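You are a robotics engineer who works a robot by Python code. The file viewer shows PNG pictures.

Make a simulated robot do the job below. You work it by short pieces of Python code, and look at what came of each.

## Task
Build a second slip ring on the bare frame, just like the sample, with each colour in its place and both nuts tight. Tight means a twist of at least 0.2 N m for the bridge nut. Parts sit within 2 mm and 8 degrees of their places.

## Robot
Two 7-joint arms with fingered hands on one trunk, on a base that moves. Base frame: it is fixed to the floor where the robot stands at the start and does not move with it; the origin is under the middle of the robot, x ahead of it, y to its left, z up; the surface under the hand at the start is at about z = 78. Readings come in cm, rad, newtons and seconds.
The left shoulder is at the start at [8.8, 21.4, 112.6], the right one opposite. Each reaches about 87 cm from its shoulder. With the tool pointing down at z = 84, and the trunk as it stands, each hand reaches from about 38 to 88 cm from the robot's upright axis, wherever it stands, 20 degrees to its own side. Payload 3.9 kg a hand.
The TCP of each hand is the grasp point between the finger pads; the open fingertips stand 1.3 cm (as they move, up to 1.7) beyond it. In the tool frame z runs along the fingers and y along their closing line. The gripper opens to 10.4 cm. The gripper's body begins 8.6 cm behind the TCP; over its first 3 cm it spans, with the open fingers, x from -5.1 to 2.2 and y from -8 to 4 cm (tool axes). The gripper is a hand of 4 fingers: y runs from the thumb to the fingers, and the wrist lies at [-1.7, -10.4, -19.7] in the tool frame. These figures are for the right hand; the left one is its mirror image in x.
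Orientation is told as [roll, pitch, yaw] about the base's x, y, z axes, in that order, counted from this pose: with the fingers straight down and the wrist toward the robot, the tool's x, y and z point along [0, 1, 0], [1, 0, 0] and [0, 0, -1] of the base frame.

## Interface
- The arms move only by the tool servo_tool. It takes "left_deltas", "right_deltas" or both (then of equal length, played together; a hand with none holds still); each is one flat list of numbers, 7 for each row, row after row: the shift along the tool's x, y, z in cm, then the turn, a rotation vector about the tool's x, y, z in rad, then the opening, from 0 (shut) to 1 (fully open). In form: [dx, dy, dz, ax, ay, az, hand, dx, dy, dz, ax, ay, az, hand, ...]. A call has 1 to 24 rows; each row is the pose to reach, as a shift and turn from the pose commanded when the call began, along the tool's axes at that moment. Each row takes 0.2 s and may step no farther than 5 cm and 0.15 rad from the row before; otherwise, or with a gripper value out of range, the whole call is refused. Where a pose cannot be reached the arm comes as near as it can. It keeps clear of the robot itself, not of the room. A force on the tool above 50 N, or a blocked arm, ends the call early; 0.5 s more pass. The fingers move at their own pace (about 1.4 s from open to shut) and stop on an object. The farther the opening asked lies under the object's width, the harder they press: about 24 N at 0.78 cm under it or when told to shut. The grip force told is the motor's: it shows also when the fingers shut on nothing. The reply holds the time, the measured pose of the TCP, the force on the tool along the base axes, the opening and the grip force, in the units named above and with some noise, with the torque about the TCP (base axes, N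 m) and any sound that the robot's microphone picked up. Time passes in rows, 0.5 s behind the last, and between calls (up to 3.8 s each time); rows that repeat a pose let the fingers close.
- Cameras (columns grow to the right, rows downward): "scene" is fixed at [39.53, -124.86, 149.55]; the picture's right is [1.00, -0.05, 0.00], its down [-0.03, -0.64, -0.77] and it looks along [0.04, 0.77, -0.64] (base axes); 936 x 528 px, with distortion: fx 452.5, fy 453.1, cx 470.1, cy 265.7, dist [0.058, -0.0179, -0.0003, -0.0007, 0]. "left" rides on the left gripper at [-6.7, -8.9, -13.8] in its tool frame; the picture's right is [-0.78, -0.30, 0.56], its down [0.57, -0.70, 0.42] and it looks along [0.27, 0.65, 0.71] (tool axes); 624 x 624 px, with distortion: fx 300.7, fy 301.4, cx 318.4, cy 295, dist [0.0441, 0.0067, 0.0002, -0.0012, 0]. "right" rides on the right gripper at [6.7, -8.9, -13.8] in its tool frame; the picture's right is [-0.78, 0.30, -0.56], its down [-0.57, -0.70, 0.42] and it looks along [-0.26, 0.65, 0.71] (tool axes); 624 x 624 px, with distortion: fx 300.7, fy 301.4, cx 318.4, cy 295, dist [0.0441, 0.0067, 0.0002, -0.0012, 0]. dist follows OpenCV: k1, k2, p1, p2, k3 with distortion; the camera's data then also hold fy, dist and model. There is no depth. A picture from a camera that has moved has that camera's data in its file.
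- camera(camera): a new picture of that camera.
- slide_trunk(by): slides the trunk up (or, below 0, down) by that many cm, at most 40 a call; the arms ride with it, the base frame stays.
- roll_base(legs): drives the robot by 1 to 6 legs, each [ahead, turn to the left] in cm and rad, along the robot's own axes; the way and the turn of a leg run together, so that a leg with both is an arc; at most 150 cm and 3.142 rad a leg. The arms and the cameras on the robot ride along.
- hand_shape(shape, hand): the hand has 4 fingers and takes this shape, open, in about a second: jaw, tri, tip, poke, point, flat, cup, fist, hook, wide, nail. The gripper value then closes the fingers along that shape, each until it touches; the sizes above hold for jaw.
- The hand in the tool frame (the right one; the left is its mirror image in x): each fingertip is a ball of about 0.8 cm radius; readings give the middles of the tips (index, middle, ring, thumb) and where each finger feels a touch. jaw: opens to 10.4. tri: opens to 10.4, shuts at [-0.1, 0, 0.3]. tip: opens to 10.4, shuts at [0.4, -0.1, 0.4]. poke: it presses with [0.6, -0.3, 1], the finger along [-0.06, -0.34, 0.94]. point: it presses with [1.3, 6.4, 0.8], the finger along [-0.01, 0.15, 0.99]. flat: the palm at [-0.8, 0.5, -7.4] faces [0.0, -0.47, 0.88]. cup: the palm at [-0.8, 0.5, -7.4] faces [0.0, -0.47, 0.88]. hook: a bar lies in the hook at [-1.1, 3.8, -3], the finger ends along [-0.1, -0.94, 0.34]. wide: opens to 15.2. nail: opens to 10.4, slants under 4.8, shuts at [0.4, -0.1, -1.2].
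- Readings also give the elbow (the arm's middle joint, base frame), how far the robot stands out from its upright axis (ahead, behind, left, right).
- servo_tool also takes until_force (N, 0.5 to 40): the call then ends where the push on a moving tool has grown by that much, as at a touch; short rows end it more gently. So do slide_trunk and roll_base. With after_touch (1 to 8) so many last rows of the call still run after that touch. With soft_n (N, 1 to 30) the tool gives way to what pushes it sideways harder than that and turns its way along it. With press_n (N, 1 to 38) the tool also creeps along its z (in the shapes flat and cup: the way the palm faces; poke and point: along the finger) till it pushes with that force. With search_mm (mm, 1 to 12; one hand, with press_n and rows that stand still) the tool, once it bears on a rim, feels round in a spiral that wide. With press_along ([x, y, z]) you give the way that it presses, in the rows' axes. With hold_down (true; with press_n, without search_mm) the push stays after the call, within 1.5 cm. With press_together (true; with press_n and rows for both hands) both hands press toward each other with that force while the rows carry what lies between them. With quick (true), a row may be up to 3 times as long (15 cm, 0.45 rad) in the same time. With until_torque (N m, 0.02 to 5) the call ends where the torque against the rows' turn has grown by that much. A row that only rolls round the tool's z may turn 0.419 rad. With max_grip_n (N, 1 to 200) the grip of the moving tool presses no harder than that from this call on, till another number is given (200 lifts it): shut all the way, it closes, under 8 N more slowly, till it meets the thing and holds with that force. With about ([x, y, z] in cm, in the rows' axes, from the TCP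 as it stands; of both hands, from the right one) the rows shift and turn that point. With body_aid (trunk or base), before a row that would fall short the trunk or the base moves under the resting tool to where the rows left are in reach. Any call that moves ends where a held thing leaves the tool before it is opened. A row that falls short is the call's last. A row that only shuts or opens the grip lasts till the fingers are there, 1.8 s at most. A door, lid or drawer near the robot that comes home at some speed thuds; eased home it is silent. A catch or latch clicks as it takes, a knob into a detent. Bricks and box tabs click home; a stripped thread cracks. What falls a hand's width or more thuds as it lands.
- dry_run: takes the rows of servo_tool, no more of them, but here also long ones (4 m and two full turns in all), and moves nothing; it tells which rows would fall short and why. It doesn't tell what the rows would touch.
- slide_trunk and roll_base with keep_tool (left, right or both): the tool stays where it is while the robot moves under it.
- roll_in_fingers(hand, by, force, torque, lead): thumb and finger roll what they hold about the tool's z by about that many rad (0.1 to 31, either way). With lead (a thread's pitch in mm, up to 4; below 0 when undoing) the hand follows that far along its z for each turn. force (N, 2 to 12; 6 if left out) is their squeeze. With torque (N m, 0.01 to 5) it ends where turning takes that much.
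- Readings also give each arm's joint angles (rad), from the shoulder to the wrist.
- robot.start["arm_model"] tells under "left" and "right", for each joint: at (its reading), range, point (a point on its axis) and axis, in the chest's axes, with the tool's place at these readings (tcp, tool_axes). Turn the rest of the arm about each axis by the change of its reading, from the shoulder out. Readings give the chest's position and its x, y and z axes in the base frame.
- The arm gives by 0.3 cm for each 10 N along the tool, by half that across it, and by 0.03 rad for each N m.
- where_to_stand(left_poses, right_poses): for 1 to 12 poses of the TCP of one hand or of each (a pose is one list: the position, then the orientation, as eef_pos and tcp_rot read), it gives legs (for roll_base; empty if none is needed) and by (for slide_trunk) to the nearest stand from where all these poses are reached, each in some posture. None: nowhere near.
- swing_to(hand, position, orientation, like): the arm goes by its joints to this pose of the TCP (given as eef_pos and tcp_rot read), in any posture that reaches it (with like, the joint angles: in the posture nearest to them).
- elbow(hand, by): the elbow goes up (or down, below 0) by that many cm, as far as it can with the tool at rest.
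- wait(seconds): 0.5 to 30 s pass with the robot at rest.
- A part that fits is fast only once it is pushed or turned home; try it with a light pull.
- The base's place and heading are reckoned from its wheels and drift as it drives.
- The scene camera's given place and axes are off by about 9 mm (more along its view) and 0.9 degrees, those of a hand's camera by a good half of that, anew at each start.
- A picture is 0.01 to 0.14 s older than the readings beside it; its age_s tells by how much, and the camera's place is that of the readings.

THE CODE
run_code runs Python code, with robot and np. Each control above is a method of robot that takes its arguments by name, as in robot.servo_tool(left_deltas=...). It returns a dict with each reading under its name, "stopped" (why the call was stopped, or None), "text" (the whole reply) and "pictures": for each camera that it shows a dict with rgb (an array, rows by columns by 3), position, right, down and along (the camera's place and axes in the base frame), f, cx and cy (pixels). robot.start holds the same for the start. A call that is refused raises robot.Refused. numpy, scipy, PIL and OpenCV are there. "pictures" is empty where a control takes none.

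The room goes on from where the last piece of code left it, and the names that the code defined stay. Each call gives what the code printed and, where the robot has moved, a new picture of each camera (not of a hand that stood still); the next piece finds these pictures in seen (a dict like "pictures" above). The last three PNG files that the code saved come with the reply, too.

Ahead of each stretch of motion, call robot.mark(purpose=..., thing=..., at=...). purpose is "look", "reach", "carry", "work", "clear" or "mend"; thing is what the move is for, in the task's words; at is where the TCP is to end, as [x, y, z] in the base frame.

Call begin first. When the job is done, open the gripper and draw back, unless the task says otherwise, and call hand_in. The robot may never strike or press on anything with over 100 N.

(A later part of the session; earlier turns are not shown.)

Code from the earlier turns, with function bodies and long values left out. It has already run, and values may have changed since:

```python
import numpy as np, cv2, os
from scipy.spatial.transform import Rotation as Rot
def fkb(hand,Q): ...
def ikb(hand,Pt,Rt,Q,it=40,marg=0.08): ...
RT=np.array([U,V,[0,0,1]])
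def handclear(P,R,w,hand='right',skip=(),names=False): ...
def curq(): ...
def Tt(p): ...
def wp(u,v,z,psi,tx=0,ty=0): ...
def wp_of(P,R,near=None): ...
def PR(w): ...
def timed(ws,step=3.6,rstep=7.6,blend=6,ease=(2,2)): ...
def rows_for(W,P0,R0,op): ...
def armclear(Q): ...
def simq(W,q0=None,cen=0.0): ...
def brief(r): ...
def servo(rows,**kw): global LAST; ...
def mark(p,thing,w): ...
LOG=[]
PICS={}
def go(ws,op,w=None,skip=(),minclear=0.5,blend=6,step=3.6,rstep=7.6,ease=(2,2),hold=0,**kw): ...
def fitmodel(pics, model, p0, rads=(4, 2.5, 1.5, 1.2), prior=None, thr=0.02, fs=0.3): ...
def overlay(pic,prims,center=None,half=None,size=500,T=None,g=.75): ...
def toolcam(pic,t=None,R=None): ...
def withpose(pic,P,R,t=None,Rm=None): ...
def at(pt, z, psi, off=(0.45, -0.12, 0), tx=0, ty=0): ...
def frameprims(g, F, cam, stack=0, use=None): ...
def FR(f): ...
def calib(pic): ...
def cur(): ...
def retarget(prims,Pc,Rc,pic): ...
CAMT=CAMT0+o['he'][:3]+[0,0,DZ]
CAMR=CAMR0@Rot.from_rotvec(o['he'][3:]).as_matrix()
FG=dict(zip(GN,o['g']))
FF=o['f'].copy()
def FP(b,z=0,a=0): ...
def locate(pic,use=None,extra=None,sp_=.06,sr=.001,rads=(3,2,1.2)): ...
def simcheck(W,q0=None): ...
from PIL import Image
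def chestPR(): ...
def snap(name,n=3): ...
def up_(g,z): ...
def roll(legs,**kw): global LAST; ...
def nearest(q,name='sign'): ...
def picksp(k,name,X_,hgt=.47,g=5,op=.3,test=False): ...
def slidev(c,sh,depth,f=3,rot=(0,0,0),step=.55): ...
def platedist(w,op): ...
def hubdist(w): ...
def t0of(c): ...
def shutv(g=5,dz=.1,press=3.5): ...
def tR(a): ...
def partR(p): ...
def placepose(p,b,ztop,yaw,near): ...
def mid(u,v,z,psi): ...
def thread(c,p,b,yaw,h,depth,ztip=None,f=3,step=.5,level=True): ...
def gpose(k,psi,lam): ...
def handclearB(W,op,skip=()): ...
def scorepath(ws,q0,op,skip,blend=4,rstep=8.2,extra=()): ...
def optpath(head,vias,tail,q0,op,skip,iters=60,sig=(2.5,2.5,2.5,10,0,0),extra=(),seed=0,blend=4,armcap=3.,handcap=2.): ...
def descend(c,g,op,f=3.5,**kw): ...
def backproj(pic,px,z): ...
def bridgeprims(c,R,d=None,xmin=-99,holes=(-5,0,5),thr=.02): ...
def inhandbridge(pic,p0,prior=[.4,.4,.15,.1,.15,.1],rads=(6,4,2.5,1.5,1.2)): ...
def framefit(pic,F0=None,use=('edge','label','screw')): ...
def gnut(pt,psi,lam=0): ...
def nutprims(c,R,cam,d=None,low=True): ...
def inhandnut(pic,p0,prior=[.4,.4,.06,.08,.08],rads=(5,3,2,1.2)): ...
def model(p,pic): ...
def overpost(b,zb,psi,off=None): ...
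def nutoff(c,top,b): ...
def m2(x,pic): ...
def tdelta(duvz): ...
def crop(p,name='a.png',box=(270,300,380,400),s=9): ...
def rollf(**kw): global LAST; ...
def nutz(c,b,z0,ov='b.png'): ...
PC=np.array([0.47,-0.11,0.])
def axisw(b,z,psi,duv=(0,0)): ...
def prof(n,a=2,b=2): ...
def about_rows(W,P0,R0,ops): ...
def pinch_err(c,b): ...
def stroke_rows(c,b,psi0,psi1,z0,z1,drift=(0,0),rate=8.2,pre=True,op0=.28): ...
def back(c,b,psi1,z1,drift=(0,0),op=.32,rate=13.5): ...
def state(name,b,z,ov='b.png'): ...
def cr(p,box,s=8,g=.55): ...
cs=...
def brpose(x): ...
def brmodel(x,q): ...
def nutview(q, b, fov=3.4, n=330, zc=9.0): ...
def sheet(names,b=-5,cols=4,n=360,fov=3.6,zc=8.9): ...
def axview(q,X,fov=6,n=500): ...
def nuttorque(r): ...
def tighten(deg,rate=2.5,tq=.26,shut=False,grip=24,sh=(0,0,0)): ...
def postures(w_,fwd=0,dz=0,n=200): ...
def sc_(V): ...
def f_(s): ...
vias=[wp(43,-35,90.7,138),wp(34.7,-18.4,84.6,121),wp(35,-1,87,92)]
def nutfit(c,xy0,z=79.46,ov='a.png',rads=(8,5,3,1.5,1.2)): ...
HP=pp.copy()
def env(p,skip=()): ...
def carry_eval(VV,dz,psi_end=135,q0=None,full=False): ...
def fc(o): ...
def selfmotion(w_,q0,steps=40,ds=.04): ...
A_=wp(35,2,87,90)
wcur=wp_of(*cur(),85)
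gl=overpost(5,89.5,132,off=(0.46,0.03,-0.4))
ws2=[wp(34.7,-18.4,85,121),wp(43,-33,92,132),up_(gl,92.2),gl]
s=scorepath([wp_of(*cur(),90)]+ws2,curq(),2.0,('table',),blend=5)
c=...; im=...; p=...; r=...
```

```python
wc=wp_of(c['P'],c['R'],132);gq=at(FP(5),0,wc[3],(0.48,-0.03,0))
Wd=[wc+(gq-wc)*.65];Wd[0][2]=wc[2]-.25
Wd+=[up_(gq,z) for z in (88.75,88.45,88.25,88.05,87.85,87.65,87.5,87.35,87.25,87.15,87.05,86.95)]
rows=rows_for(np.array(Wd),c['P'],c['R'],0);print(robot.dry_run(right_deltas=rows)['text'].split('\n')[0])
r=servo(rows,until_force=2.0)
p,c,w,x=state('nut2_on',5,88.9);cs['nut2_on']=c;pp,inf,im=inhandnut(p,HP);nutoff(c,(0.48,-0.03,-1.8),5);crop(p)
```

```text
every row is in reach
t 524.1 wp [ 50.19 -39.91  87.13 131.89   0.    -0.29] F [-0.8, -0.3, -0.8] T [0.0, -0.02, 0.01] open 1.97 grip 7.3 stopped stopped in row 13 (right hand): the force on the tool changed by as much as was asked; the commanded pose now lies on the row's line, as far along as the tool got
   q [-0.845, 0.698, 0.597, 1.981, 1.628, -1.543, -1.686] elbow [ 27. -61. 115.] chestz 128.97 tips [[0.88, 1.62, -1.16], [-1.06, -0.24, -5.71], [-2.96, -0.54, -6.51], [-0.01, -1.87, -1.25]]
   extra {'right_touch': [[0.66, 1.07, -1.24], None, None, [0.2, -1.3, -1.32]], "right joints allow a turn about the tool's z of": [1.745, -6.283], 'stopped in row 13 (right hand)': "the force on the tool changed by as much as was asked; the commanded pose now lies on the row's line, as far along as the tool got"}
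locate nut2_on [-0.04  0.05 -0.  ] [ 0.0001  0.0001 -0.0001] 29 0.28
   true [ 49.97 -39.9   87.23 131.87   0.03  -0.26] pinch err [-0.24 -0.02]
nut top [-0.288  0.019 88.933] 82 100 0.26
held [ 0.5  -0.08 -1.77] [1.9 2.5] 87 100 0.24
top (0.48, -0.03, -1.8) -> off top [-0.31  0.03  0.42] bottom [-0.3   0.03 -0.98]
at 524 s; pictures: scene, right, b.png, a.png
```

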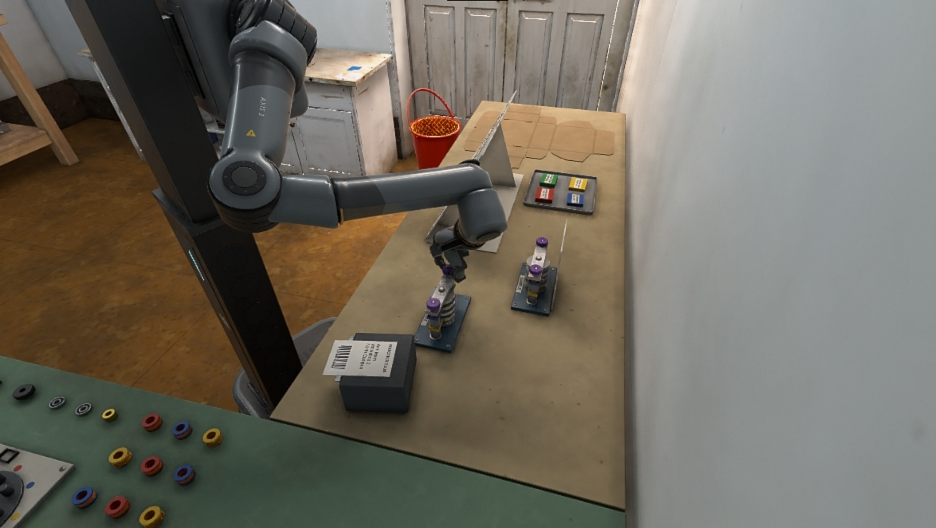

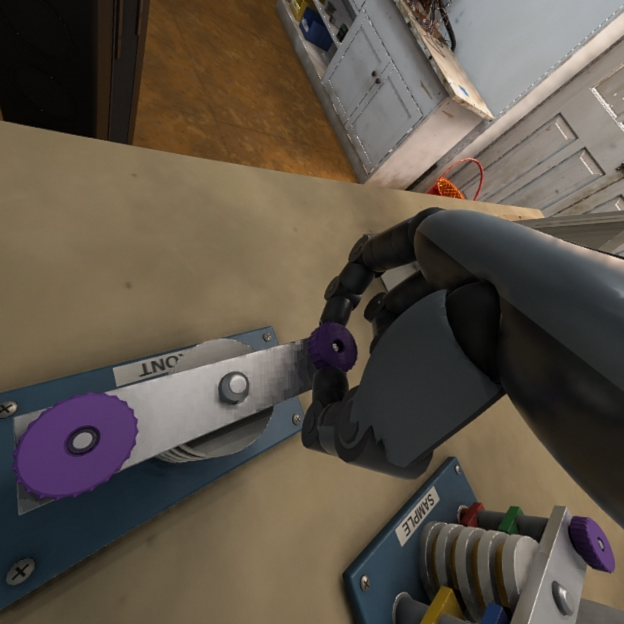

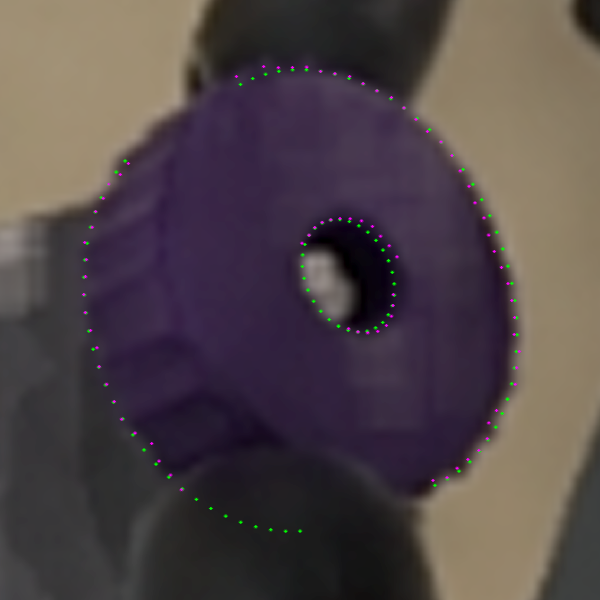

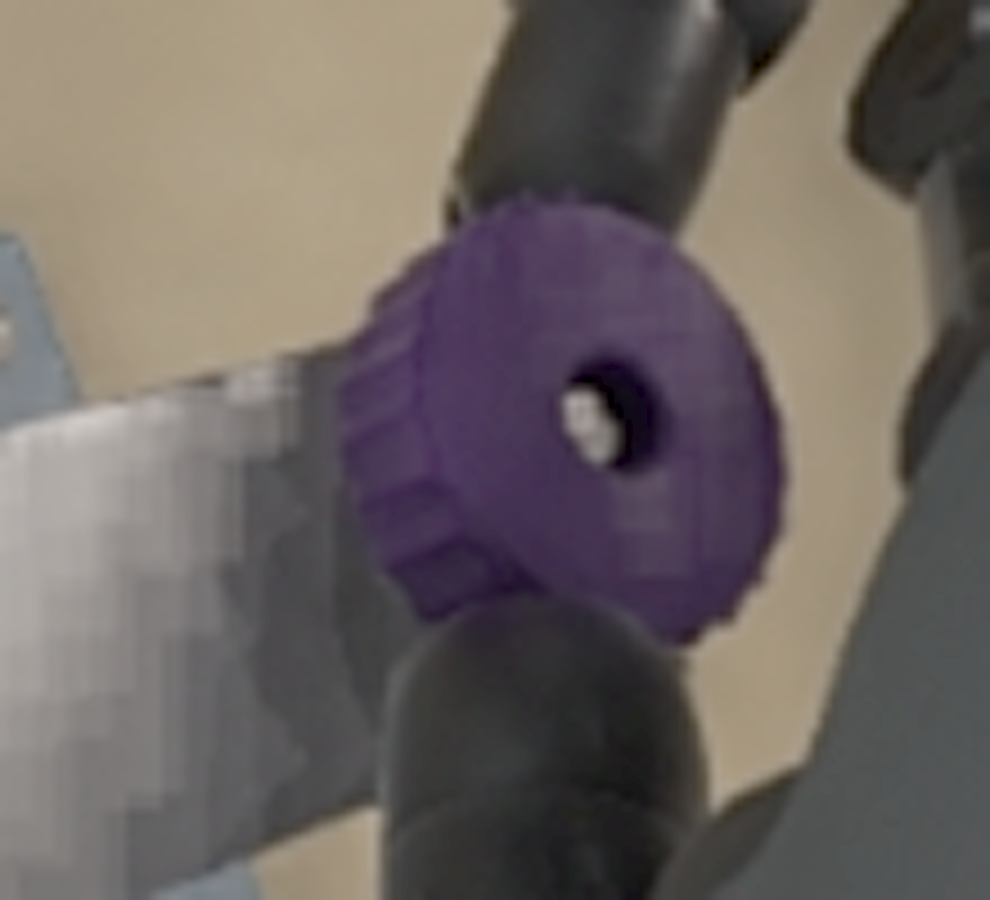

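```python
def locate2(pic,d0=(0.17,0.03,-0.05),rads=(7,4.5,3,2,1.2),sp_=.1,sr=.0012):
    c0=calib(pic);P0=c0['P']+RT.T@np.array(d0);cq=withpose(pic,P0,c0['R']);F=FR(FF)
    def model(d,q):
        P=P0+d[:3];R=Rot.from_rotvec(d[3:]).as_matrix()@c0['R']
        m=frameprims(FG,F,cq['position'],use=('edge','label','tip','shaft','screw'))
        return retarget(m,P+R@CAMT,R@CAMR,cq)
    d,inf=fitmodel([cq],model,np.zeros(6),rads=rads,prior=np.array([sp_]*3+[sr]*3)/2)
    o=withpose(pic,P0+d[:3],Rot.from_rotvec(d[3:]).as_matrix()@c0['R'])
    print('locate',pic['name'],(Tt(d[:3])+d0).round(2),d[3:].round(4),inf['n'],round(inf['rms'],2));o['nfit']=inf['n']
    o['ov']=lambda center=(250,330),half=200,size=800:overlay(cq,model(d,cq),center,half,size,inf['T'][0])
    return o
def state(name,b,z,ov='b.png',new=True):
    p=snap(name) if new else PICS[name];c=locate2(p);cs[name]=c;w=wp_of(c['P'],c['R'],150);print('   true',w.round(2),'pinch err',pinch_err(c,b).round(2));x=nutz(c,b,z,ov);return p,c,w,x
p,c,w,x=state('nut2_on',5,88.9,new=False);Image.fromarray(c['ov']((220,400),230,900)).save('a.png')
for psi0,psi1 in ((132,240),(132,45)):
    Wl=np.array([axisw(5,87.0,x) for x in np.linspace(psi0,psi1,10)])
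    Q,ok=simq(Wl,None,.045);cl,nm,sc,el=armclear(Q)
    for w_,q_,o_,c_,n_,s_ in zip(Wl,Q,ok,cl,nm,sc): print(round(w_[3]),q_.round(2),o_,round(c_,1),n_,round(s_,1),handclear(*PR(w_),3.3,names=True,skip=('bridge',)),handclear(*PR(w_),3.3,names=True,skip=('bridge','frame','stack')))
```

```text
locate nut2_on [ 0.25  0.04 -0.07] [0.     0.0009 0.0003] 153 0.2
   true [ 50.27 -39.91  87.16 131.89   0.01  -0.22] pinch err [ 0.05 -0.03]
nut top [-0.004  0.032 88.837] 85 100 0.26
132 [-0.83  0.71  0.59  1.96  1.63 -1.55 -1.69] True 14.9 nutR 12.6 (np.float64(1.0), 'frame') (np.float64(5.3), 'nutR')
144 [-0.8   0.77  0.54  1.93  1.63 -1.62 -1.83] True 14.1 card 13.4 (np.float64(1.0), 'frame') (np.float64(6.2), 'nutR')
156 [-0.77  0.84  0.49  1.92  1.62 -1.69 -1.96] True 12.8 card 14.1 (np.float64(1.0), 'frame') (np.float64(7.2), 'nutR')
168 [-0.74  0.9   0.43  1.93  1.6  -1.74 -2.09] True 12.0 card 14.7 (np.float64(1.0), 'frame') (np.float64(8.1), 'nutR')
180 [-0.73  0.96  0.37  1.94  1.57 -1.78 -2.21] True 10.7 sign 15.2 (np.float64(1.0), 'frame') (np.float64(7.8), 'nutR')
192 [-0.71  1.02  0.3   1.97  1.52 -1.8  -2.34] True 8.6 sign 15.7 (np.float64(1.0), 'frame') (np.float64(7.2), 'nutR')
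204 [-0.71  1.08  0.24  2.01  1.47 -1.81 -2.47] True 6.7 sign 16.1 (np.float64(1.0), 'frame') (np.float64(6.3), 'nutR')
216 [-0.71  1.14  0.17  2.05  1.4  -1.81 -2.59] True 5.3 sign 16.5 (np.float64(1.0), 'frame') (np.float64(5.3), 'nutR')
228 [-0.72  1.2   0.11  2.1   1.33 -1.79 -2.71] True 4.7 sign 16.8 (np.float64(1.0), 'frame') (np.float64(4.4), 'nutR')
240 [-0.74  1.26  0.06  2.16  1.24 -1.76 -2.83] True 5.1 sign 17.1 (np.float64(0.7), 'frame') (np.float64(3.5), 'nutR')
132 [-0.83  0.71  0.59  1.96  1.63 -1.55 -1.69] True 14.9 nutR 12.6 (np.float64(1.0), 'frame') (np.float64(5.3), 'nutR')
122 [-0.85  0.65  0.62  1.98  1.61 -1.48 -1.58] True 14.4 nutR 11.9 (np.float64(1.0), 'frame') (np.float64(4.5), 'nutR')
113 [-0.88  0.59  0.64  2.02  1.58 -1.41 -1.47] True 13.9 nutR 11.2 (np.float64(1.0), 'frame') (np.float64(3.9), 'nutR')
103 [-0.9   0.52  0.66  2.06  1.54 -1.33 -1.35] True 13.5 nutR 10.3 (np.float64(0.7), 'frame') (np.float64(3.3), 'nutR')
93 [-0.93  0.46  0.67  2.1   1.49 -1.25 -1.22] True 13.2 frame 9.4 (np.float64(0.4), 'frame') (np.float64(3.0), 'nutR')
84 [-0.95  0.39  0.66  2.15  1.41 -1.18 -1.09] True 13.1 frame 8.4 (np.float64(0.3), 'frame') (np.float64(2.9), 'nutR')
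74 [-0.96  0.32  0.65  2.2   1.31 -1.11 -0.94] True 13.1 frame 7.4 (np.float64(0.4), 'frame') (np.float64(3.1), 'nutR')
64 [-0.97  0.24  0.63  2.24  1.19 -1.04 -0.78] True 13.2 frame 6.3 (np.float64(0.7), 'frame') (np.float64(3.4), 'nutR')
55 [-0.97  0.16  0.61  2.28  1.04 -1.   -0.62] True 13.4 nutR 5.1 (np.float64(1.0), 'frame') (np.float64(4.0), 'nutR')
45 [-0.96  0.07  0.58  2.32  0.87 -0.97 -0.46] True 13.8 nutR 3.8 (np.float64(1.0), 'frame') (np.float64(4.7), 'nutR')
at 524 s; pictures: b.png, a.png
```

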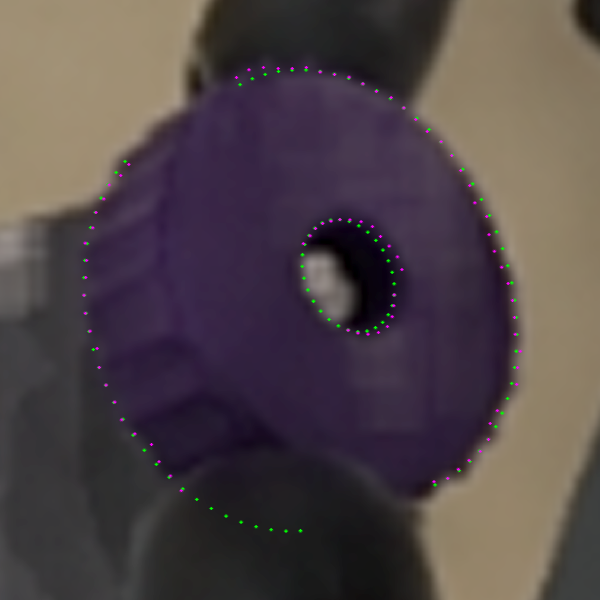

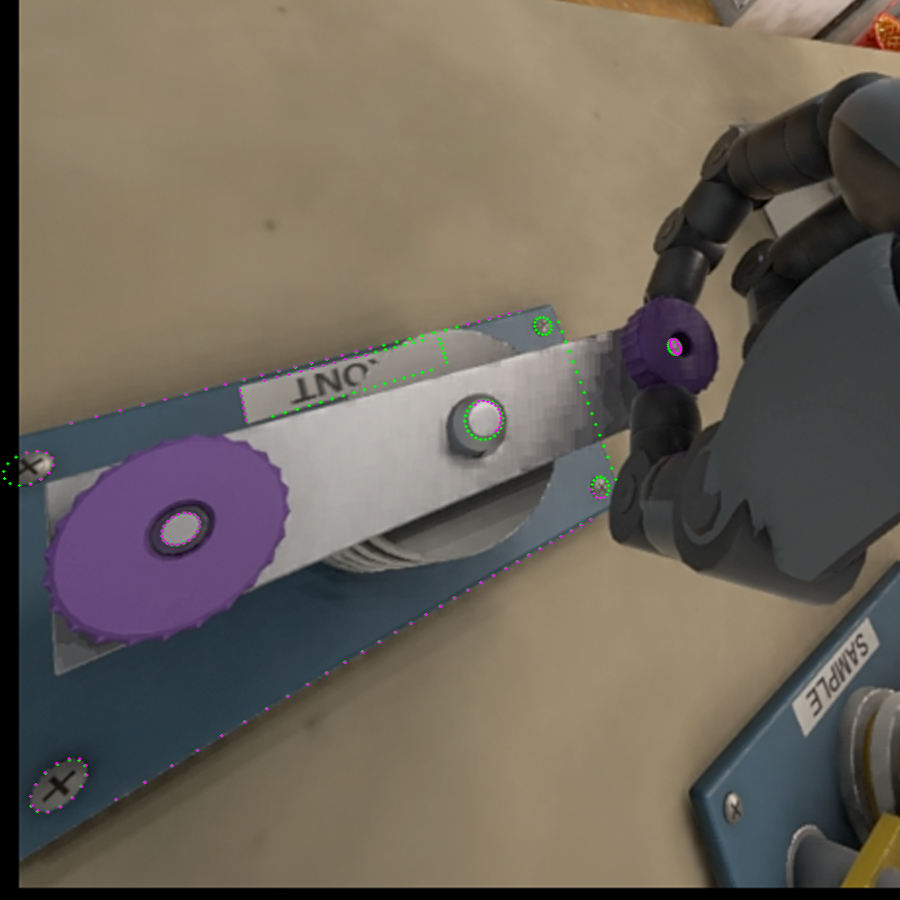

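```python
wm=w.copy();wm[2]=86.75
mark('work','screw the second nut down on the left post',wm)
rows,W=stroke_rows(c,5,w[3],58,87.12,87.08,drift=(0,.08),pre=False)
r=servo(rows,about=[float(x) for x in PC],max_grip_n=9,until_torque=0.1)
p,c,w,x=state('nut2_s1e',5,88.83);print(pinch_err(c,5))
crop(p)
```

```text
t 526.7 wp [ 50.38 -40.31  87.15  58.38  -0.4    0.06] F [-0.4, 0.0, -1.1] T [-0.01, 0.0, 0.0] open 2.0 grip 8.5 stopped None
   q [-0.97, 0.161, 0.627, 2.283, 1.094, -1.03, -0.698] elbow [ 12. -58. 112.] chestz 129.03 tips [[0.86, 1.57, -1.2], [-1.06, -0.24, -5.71], [-2.96, -0.54, -6.51], [-0.01, -1.87, -1.25]]
   extra {'right_touch': [[0.69, 0.96, -1.24], None, None, [0.2, -1.44, -1.26]], "right joints allow a turn about the tool's z of": [0.524, -6.283]}
locate nut2_s1e [ 0.11 -0.09 -0.01] [ 0.0001  0.0005 -0.0002] 94 0.19
   true [ 50.34 -40.43  87.16  58.36  -0.38   0.04] pinch err [-0.06 -0.  ]
nut top [ 0.014  0.042 88.818] 93 100 0.24
[-0.05659138 -0.0016513 ]
at 527 s; pictures: scene, right, b.png, a.png
```

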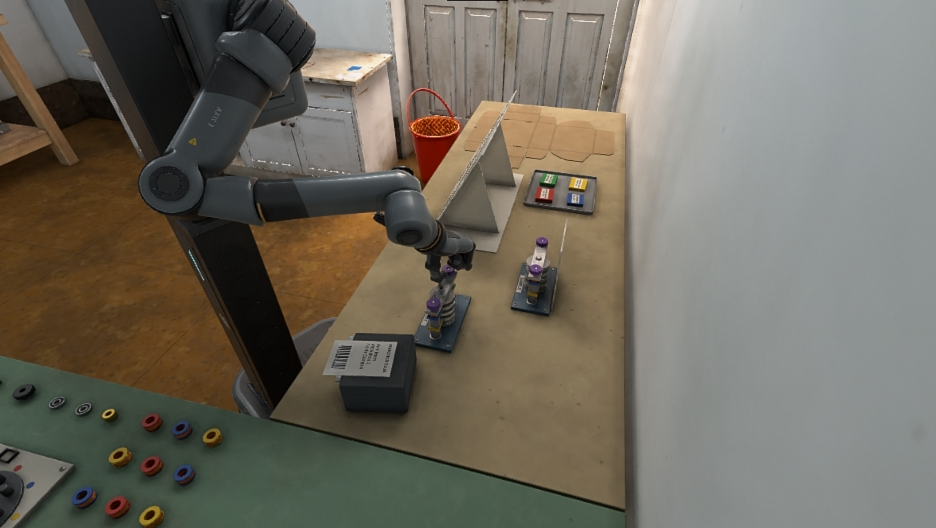

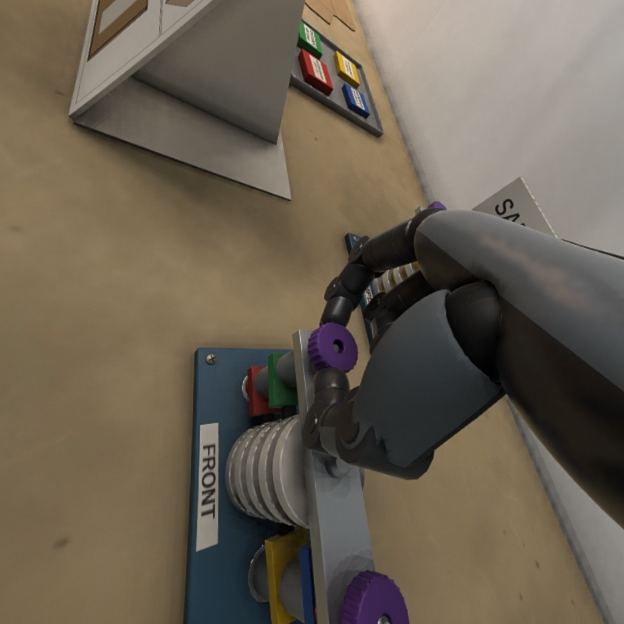

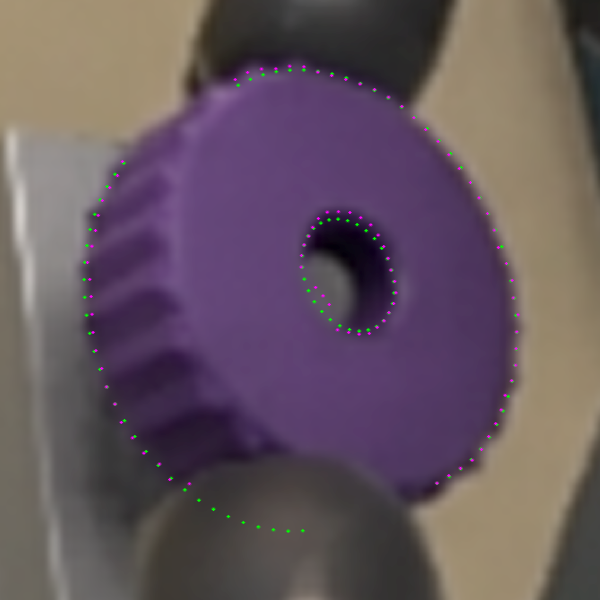

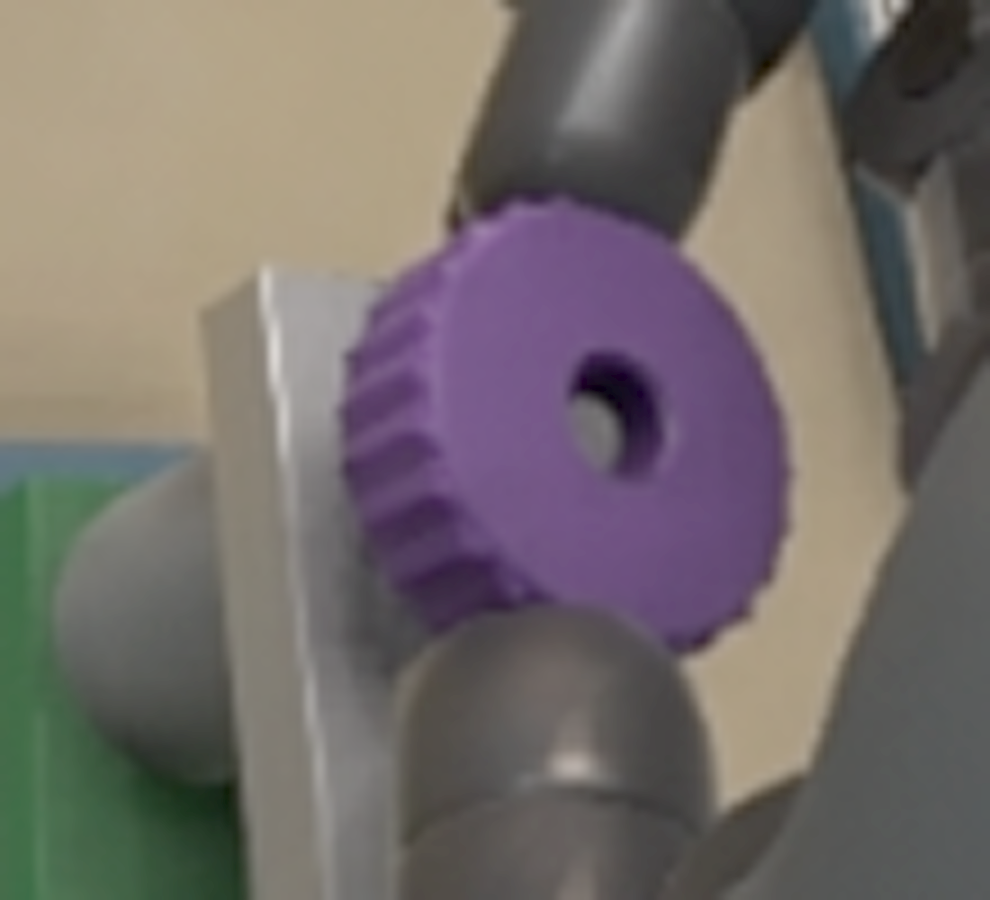

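```python
Wl=np.array([axisw(5,87.08,x) for x in np.linspace(58,225,14)]);print(simcheck(Wl))
r=back(c,5,225,87.10,drift=(0.02,-0.2));print(armclear(curq())[:2])
p,c,w,x=state('nut2_s2',5,88.82);pp,inf,im=inhandnut(p,[.47,-.1,-1.72,0,0])
Image.fromarray(c['ov']((300,400),230,900)).save('a.png')
```

```text
(4.7, 'sign', True, array([-0.72,  1.17,  0.14,  2.09,  1.34, -1.81, -2.68]))
t 531.1 wp [  49.6   -40.05   86.97 -134.82   -0.34    0.  ] F [-0.6, -0.5, 0.5] T [0.01, -0.01, 0.0] open 3.35 grip 0.0 stopped None
   q [-0.745, 1.26, 0.115, 2.101, 1.405, -1.735, -2.665] elbow [ 40. -58. 123.] chestz 128.96 tips [[0.84, 2.33, -1.17], [-1.11, -0.28, -4.57], [-2.98, -0.65, -5.45], [0.13, -2.45, -1.33]]
   extra {"right joints allow a turn about the tool's z of": [3.491, -4.712]}
(array([4.90232789]), ['sign'])
locate nut2_s2 [ 0.12  0.09 -0.01] [-0.0005  0.     -0.0001] 99 0.17
   true [ 49.56 -40.01  87.04 225.12  -0.34  -0.07] pinch err [0.03 0.01]
nut top [-0.053  0.001 88.78 ] 93 100 0.29
held [ 0.41 -0.03 -1.75] [2.9 2.5] 96 100 0.22
at 531 s; pictures: scene, right, b.png, a.png
```

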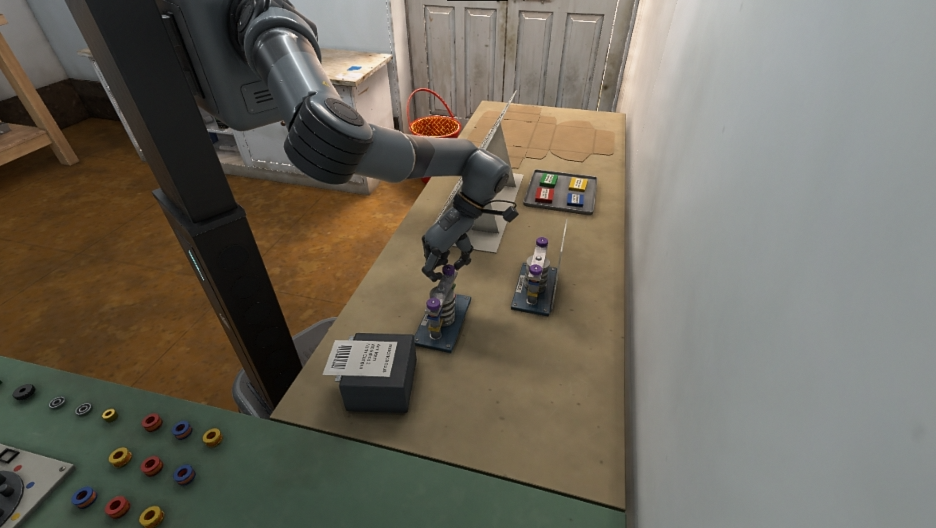

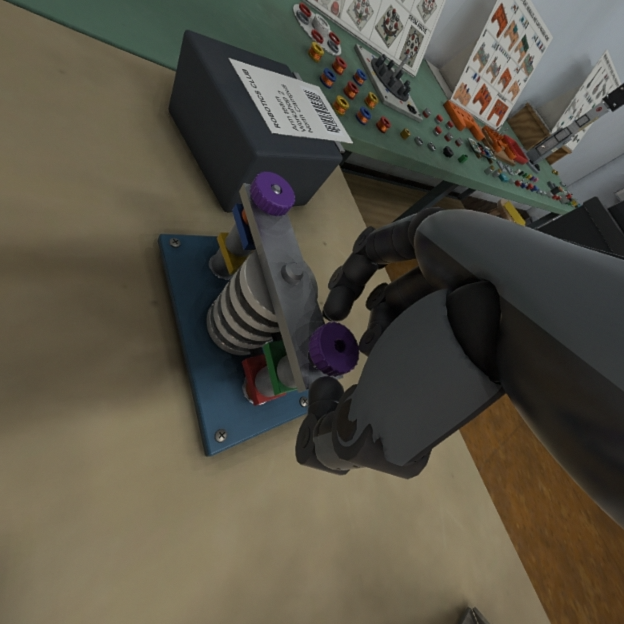

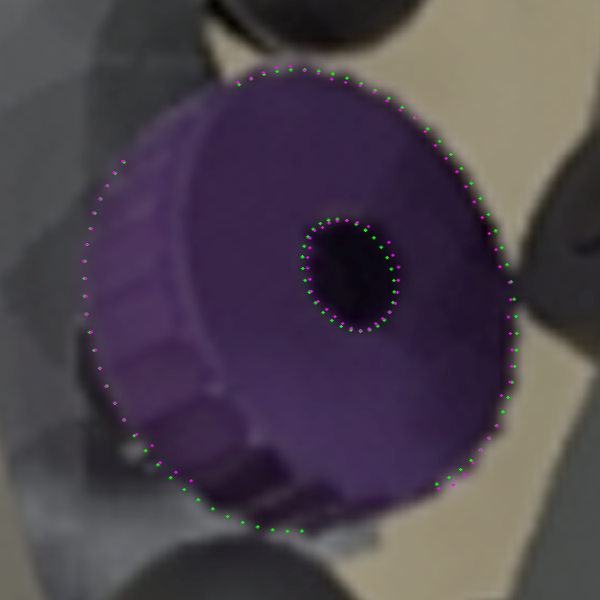

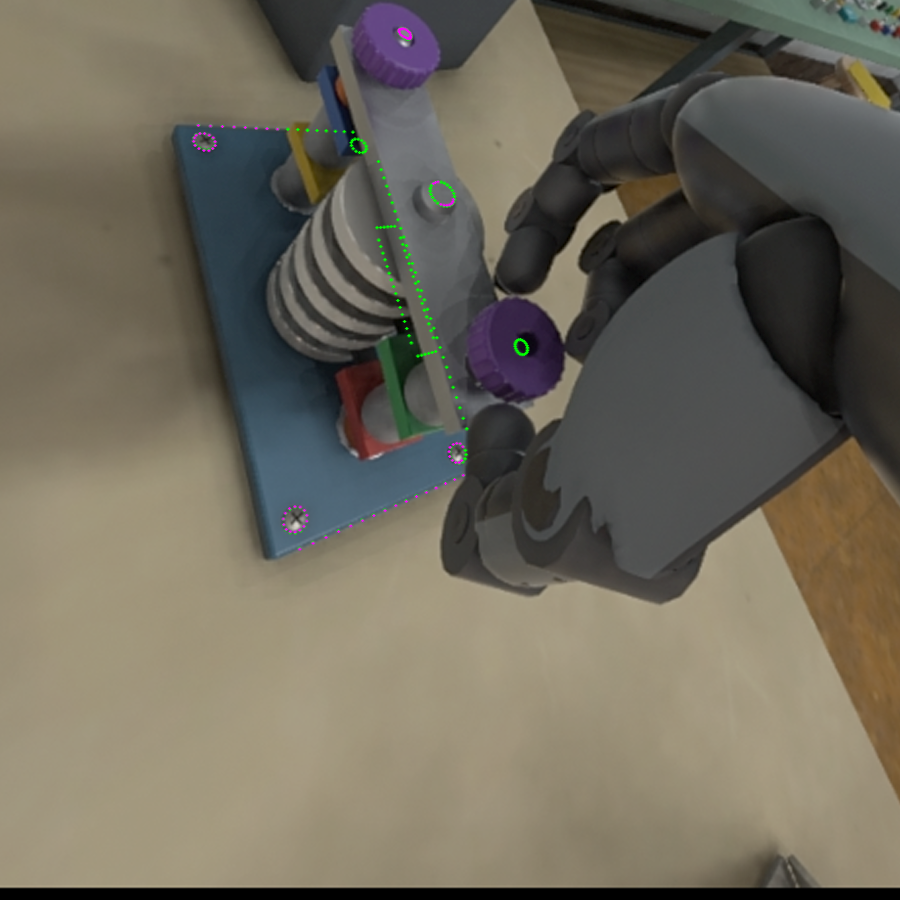

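```python
zn=88.82
def quiet(f,*a,**k):
    import io,contextlib
    s=io.StringIO()
    with contextlib.redirect_stdout(s): o=f(*a,**k)
    return o
def line(tag,r,c,w,x): print(tag,'t',r['time'],'psi',round(w[3]),'z',round(w[2],2),'err',pinch_err(c,5).round(2),'nfit',c['nfit'],'nut top',round(x[2],3),'F',r['right_contact_force'],'Tz',r['right_wrist_torque'][2],'grip',r['right_gripper_force'],'q',np.round(r['right_joint angles'],2),r['stopped'])
for k in range(2,7):
    if k>2:
        assert simcheck(np.array([axisw(5,87.0,a) for a in np.linspace(60,225,14)]))[0]>3
        r=quiet(back,c,5,225,max(zn-1.72,86.97),drift=(0.0,-0.2));p,c,w,x=quiet(state,'nut2_s%d'%k,5,zn);line('back',r,c,w,x)
        if np.abs(pinch_err(c,5)).max()>.3 or c['nfit']<60 or curq()[1]>1.45: break
    rows,W=stroke_rows(c,5,w[3],60,max(zn-1.73,86.95),max(zn-1.78,86.95),drift=(0.02,.2))
    assert simcheck(W)[2]
    r=quiet(servo,rows,about=[float(x) for x in PC],max_grip_n=10,until_torque=0.1);zn-=.046
    p,c,w,x=quiet(state,'nut2_s%de'%k,5,zn);line('turn',r,c,w,x)
    if r['stopped'] or np.linalg.norm(r['right_contact_force'])>7 or abs(r['right_wrist_torque'][2])>.09 or c['nfit']<60: break
Image.fromarray(sheet([n for n in cs if n.startswith('nut2_s') and n.endswith('e')],b=5,cols=3,n=400)).save('a.png')
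```

```text
turn t 537.6 psi 59 z 87.18 err [-0.03  0.  ] nfit 97 nut top 88.761 F [-3.3, -3.0, 0.1] Tz 0.02 grip 7.8 q [-0.99  0.19  0.62  2.28  1.11 -1.01 -0.7 ] None
back t 542.1 psi 225 z 86.93 err [ 0.1  -0.08] nfit 87 nut top 88.729 F [-0.8, 0.9, 0.0] Tz -0.01 grip 0.2 q [-0.76  1.29  0.11  2.1   1.42 -1.71 -2.66] None
turn t 548.4 psi 60 z 87.07 err [0.01 0.03] nfit 104 nut top 88.713 F [-2.1, -1.5, 0.8] Tz 0.03 grip 4.7 q [-0.97  0.18  0.63  2.28  1.11 -1.04 -0.72] None
back t 552.9 psi 225 z 86.92 err [-0.04 -0.01] nfit 103 nut top 88.722 F [0.0, 0.1, 0.3] Tz -0.04 grip 0.2 q [-0.75  1.25  0.12  2.11  1.39 -1.73 -2.66] None
turn t 558.8 psi 60 z 87.01 err [0.01 0.01] nfit 105 nut top 88.665 F [-2.5, -1.8, -0.5] Tz 0.04 grip 9.8 q [-0.99  0.21  0.61  2.27  1.12 -1.01 -0.7 ] None
back t 563.2 psi 225 z 86.86 err [0.04 0.07] nfit 101 nut top 88.658 F [-0.4, 0.3, 0.7] Tz -0.01 grip 0.1 q [-0.74  1.29  0.1   2.1   1.42 -1.71 -2.66] None
turn t 569.6 psi 60 z 87.06 err [-0.02 -0.01] nfit 102 nut top 88.658 F [-1.3, -0.4, 0.0] Tz 0.02 grip 4.4 q [-0.97  0.17  0.63  2.28  1.12 -1.04 -0.72] None
back t 574.0 psi 225 z 86.91 err [ 0.02 -0.06] nfit 106 nut top 88.65 F [-0.7, -0.2, 0.2] Tz -0.01 grip 0.1 q [-0.74  1.25  0.11  2.1   1.39 -1.74 -2.67] None
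turn t 580.7 psi 60 z 87.02 err [-0.03  0.01] nfit 101 nut top 88.591 F [-1.6, -2.6, -0.5] Tz 0.05 grip 10.0 q [-0.99  0.2   0.61  2.28  1.11 -1.01 -0.7 ] None
at 581 s; pictures: scene, right, b.png, a.png
```

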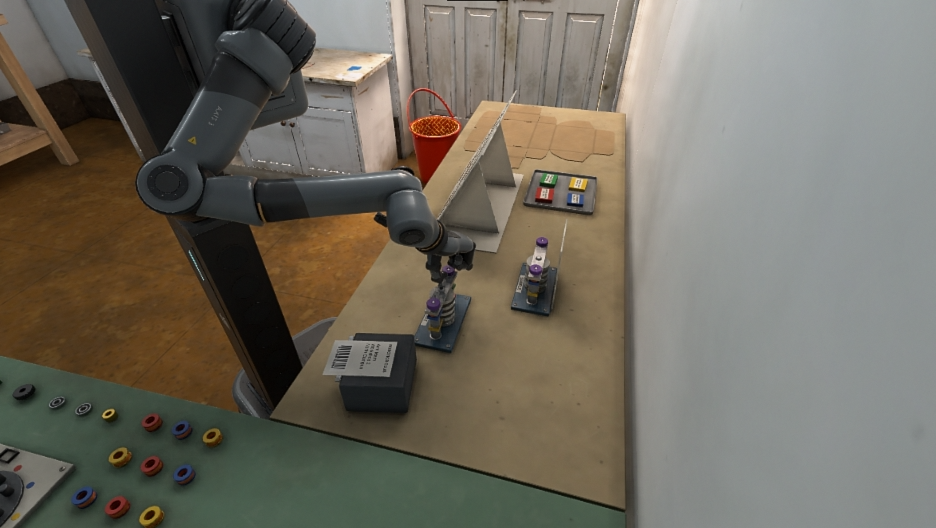

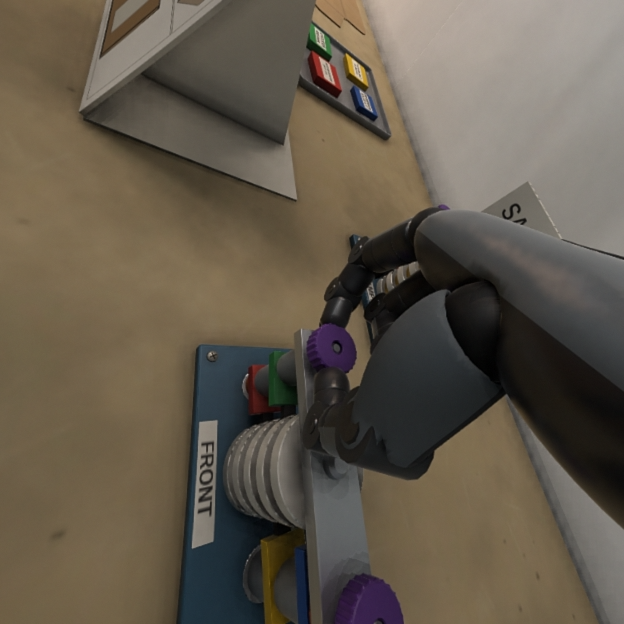

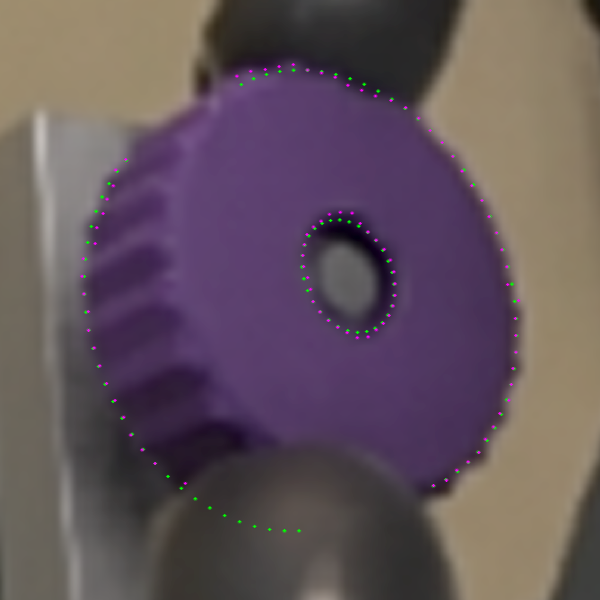

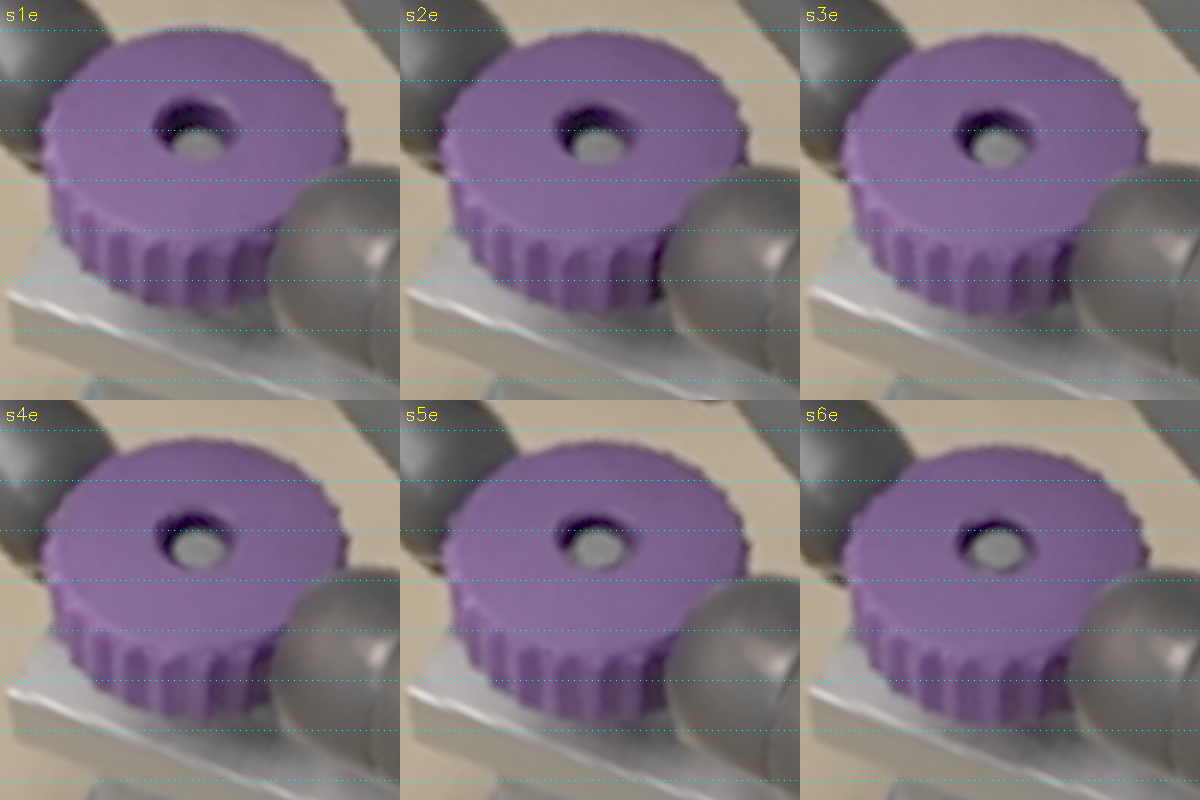

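```python
zn=88.60
for k in range(7,10):
    assert simcheck(np.array([axisw(5,87.0,a) for a in np.linspace(60,225,14)]))[0]>3
    r=quiet(back,c,5,225,87.0,drift=(0.0,-0.2));p,c,w,x=quiet(state,'nut2_s%d'%k,5,zn);line('back',r,c,w,x)
    if np.abs(pinch_err(c,5)).max()>.3 or c['nfit']<60 or curq()[1]>1.45: break
    rows,W=stroke_rows(c,5,w[3],60,max(zn-1.73,86.82),86.86,drift=(0.02,.2))
    assert simcheck(W)[2]
    r=quiet(servo,rows,about=[float(x) for x in PC],max_grip_n=10,until_torque=0.1);zn-=.046
    p,c,w,x=quiet(state,'nut2_s%de'%k,5,zn);line('turn',r,c,w,x);print('    ',r['right_touch'])
    if r['stopped'] or np.linalg.norm(r['right_contact_force'])>7 or abs(r['right_wrist_torque'][2])>.09 or c['nfit']<60: break
Image.fromarray(sheet([n for n in cs if n.startswith('nut2_s') and n.endswith('e')][-4:],b=5,cols=4,n=400)).save('a.png')
```

```text
back t 585.2 psi 225 z 86.92 err [0.03 0.01] nfit 109 nut top 88.531 F [0.1, 0.1, 0.1] Tz -0.02 grip 0.0 q [-0.75  1.29  0.11  2.1   1.42 -1.71 -2.66] None
turn t 591.2 psi 60 z 86.98 err [-0.01 -0.01] nfit 100 nut top 88.574 F [-2.4, -1.9, 0.0] Tz 0.03 grip 7.4 q [-0.96  0.17  0.63  2.27  1.11 -1.05 -0.72] None
     [[0.71, 0.99, -1.14], None, None, [0.16, -1.4, -1.29]]
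back t 595.7 psi 225 z 86.9 err [0.06 0.04] nfit 112 nut top 88.478 F [0.2, 0.5, -0.5] Tz 0.01 grip 0.1 q [-0.75  1.26  0.12  2.1   1.4  -1.73 -2.66] None
turn t 601.5 psi 60 z 86.86 err [-0.01 -0.  ] nfit 102 nut top 88.495 F [-1.6, -1.4, -0.4] Tz 0.03 grip 10.2 q [-0.99  0.21  0.61  2.27  1.12 -1.01 -0.7 ] None
     [[0.82, 1.01, -1.18], None, None, [0.14, -1.34, -1.31]]
back t 606.0 psi 225 z 86.99 err [0.02 0.03] nfit 112 nut top 88.46 F [0.9, -0.4, 0.5] Tz 0.01 grip 0.1 q [-0.77  1.28  0.13  2.11  1.42 -1.71 -2.66] None
turn t 611.8 psi 60 z 86.92 err [-0.05 -0.04] nfit 98 nut top 88.485 F [-1.8, -0.5, -0.1] Tz 0.06 grip 10.2 q [-0.97  0.18  0.63  2.27  1.1  -1.04 -0.72] None
     [[0.73, 0.97, -1.17], None, None, [0.17, -1.26, -1.26]]
at 612 s; pictures: scene, b.png, a.png
```

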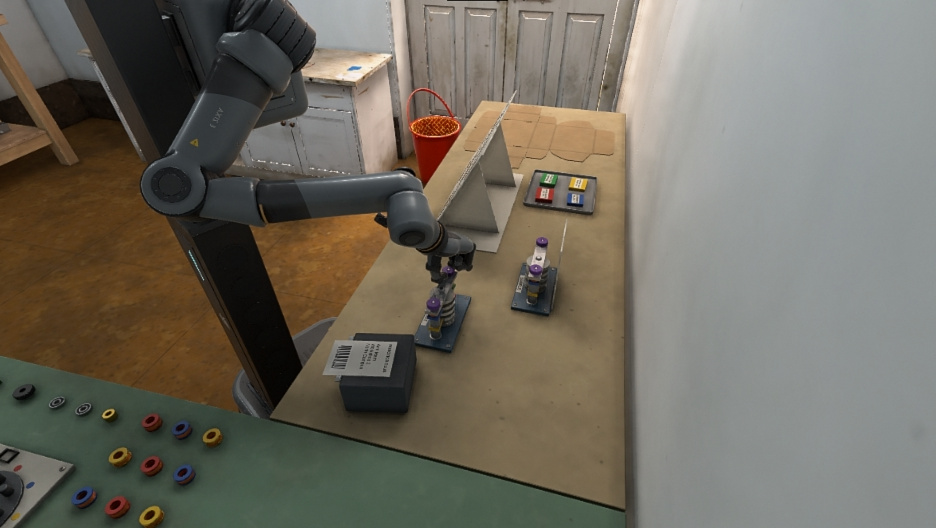

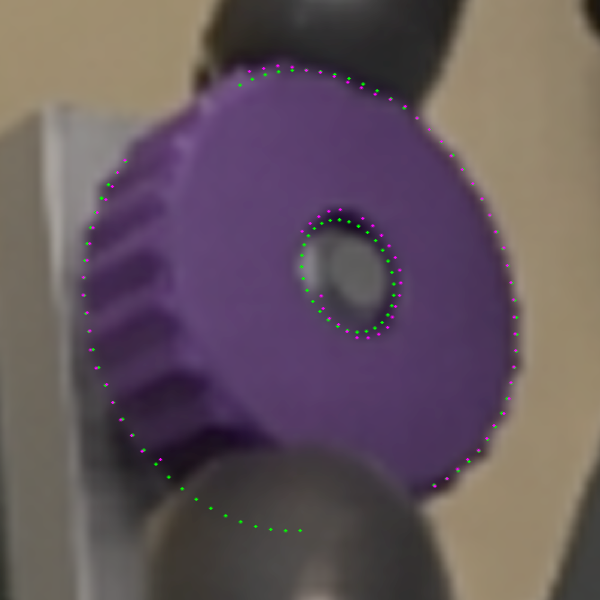

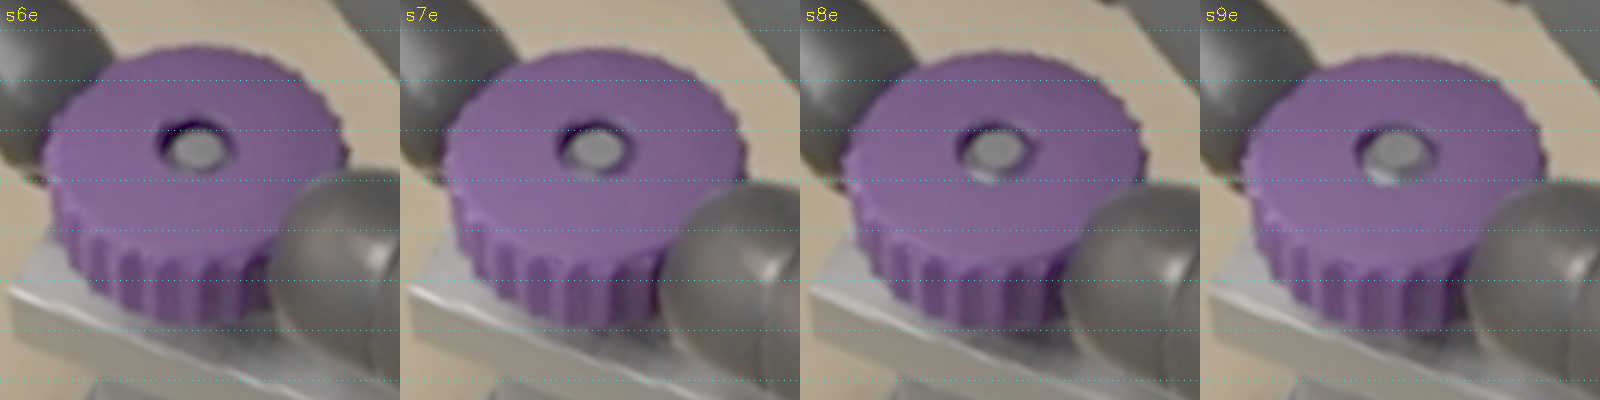

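```python
zn=88.47
for k in range(10,12):
    r=quiet(back,c,5,225,86.95 if k==10 else 86.85,drift=(0.0,-0.2 if k==10 else -.15));p,c,w,x=quiet(state,'nut2_s%d'%k,5,zn);line('back',r,c,w,x)
    if np.abs(pinch_err(c,5)).max()>.3 or c['nfit']<60 or curq()[1]>1.45: break
    rows,W=stroke_rows(c,5,w[3],105,86.76,86.72,drift=(0.0,.14),rate=5.8)
    assert simcheck(W)[2] and len(W)<=24
    r=quiet(servo,rows,about=[float(x) for x in PC],max_grip_n=20,until_torque=0.12);zn-=.033
    p,c,w,x=quiet(state,'nut2_s%de'%k,5,zn);line('turn',r,c,w,x);print('    ',r['right_touch'],round(nuttorque(r),3))
    if r['stopped'] or np.linalg.norm(r['right_contact_force'])>7 or abs(r['right_wrist_torque'][2])>.1 or c['nfit']<60: break
crop(p)
```

```text
back t 616.3 psi 225 z 86.87 err [0.08 0.05] nfit 108 nut top 88.421 F [0.3, -0.4, -0.9] Tz 0.0 grip 0.1 q [-0.74  1.26  0.11  2.1   1.4  -1.72 -2.67] None
turn t 622.4 psi 105 z 86.77 err [ 0.03 -0.01] nfit 140 nut top 88.435 F [0.0, -1.1, 1.5] Tz 0.0 grip 9.1 q [-0.95  0.58  0.63  2.06  1.59 -1.28 -1.37] None
     [[0.68, 1.08, -1.21], None, None, [0.28, -1.4, -1.28]] -0.005
back t 626.0 psi 225 z 86.81 err [-0.09 -0.06] nfit 106 nut top 88.366 F [-0.7, -0.5, 0.9] Tz 0.0 grip 0.1 q [-0.75  1.25  0.11  2.11  1.39 -1.74 -2.66] None
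turn t 631.7 psi 106 z 86.77 err [0.02 0.05] nfit 139 nut top 88.404 F [-1.8, -0.4, 0.5] Tz 0.14 grip 19.4 q [-0.96  0.61  0.62  2.05  1.62 -1.27 -1.38] None
     [[0.76, 0.98, -1.15], None, None, [0.02, -1.25, -1.35]] 0.14
at 632 s; pictures: scene, right, b.png, a.png
```

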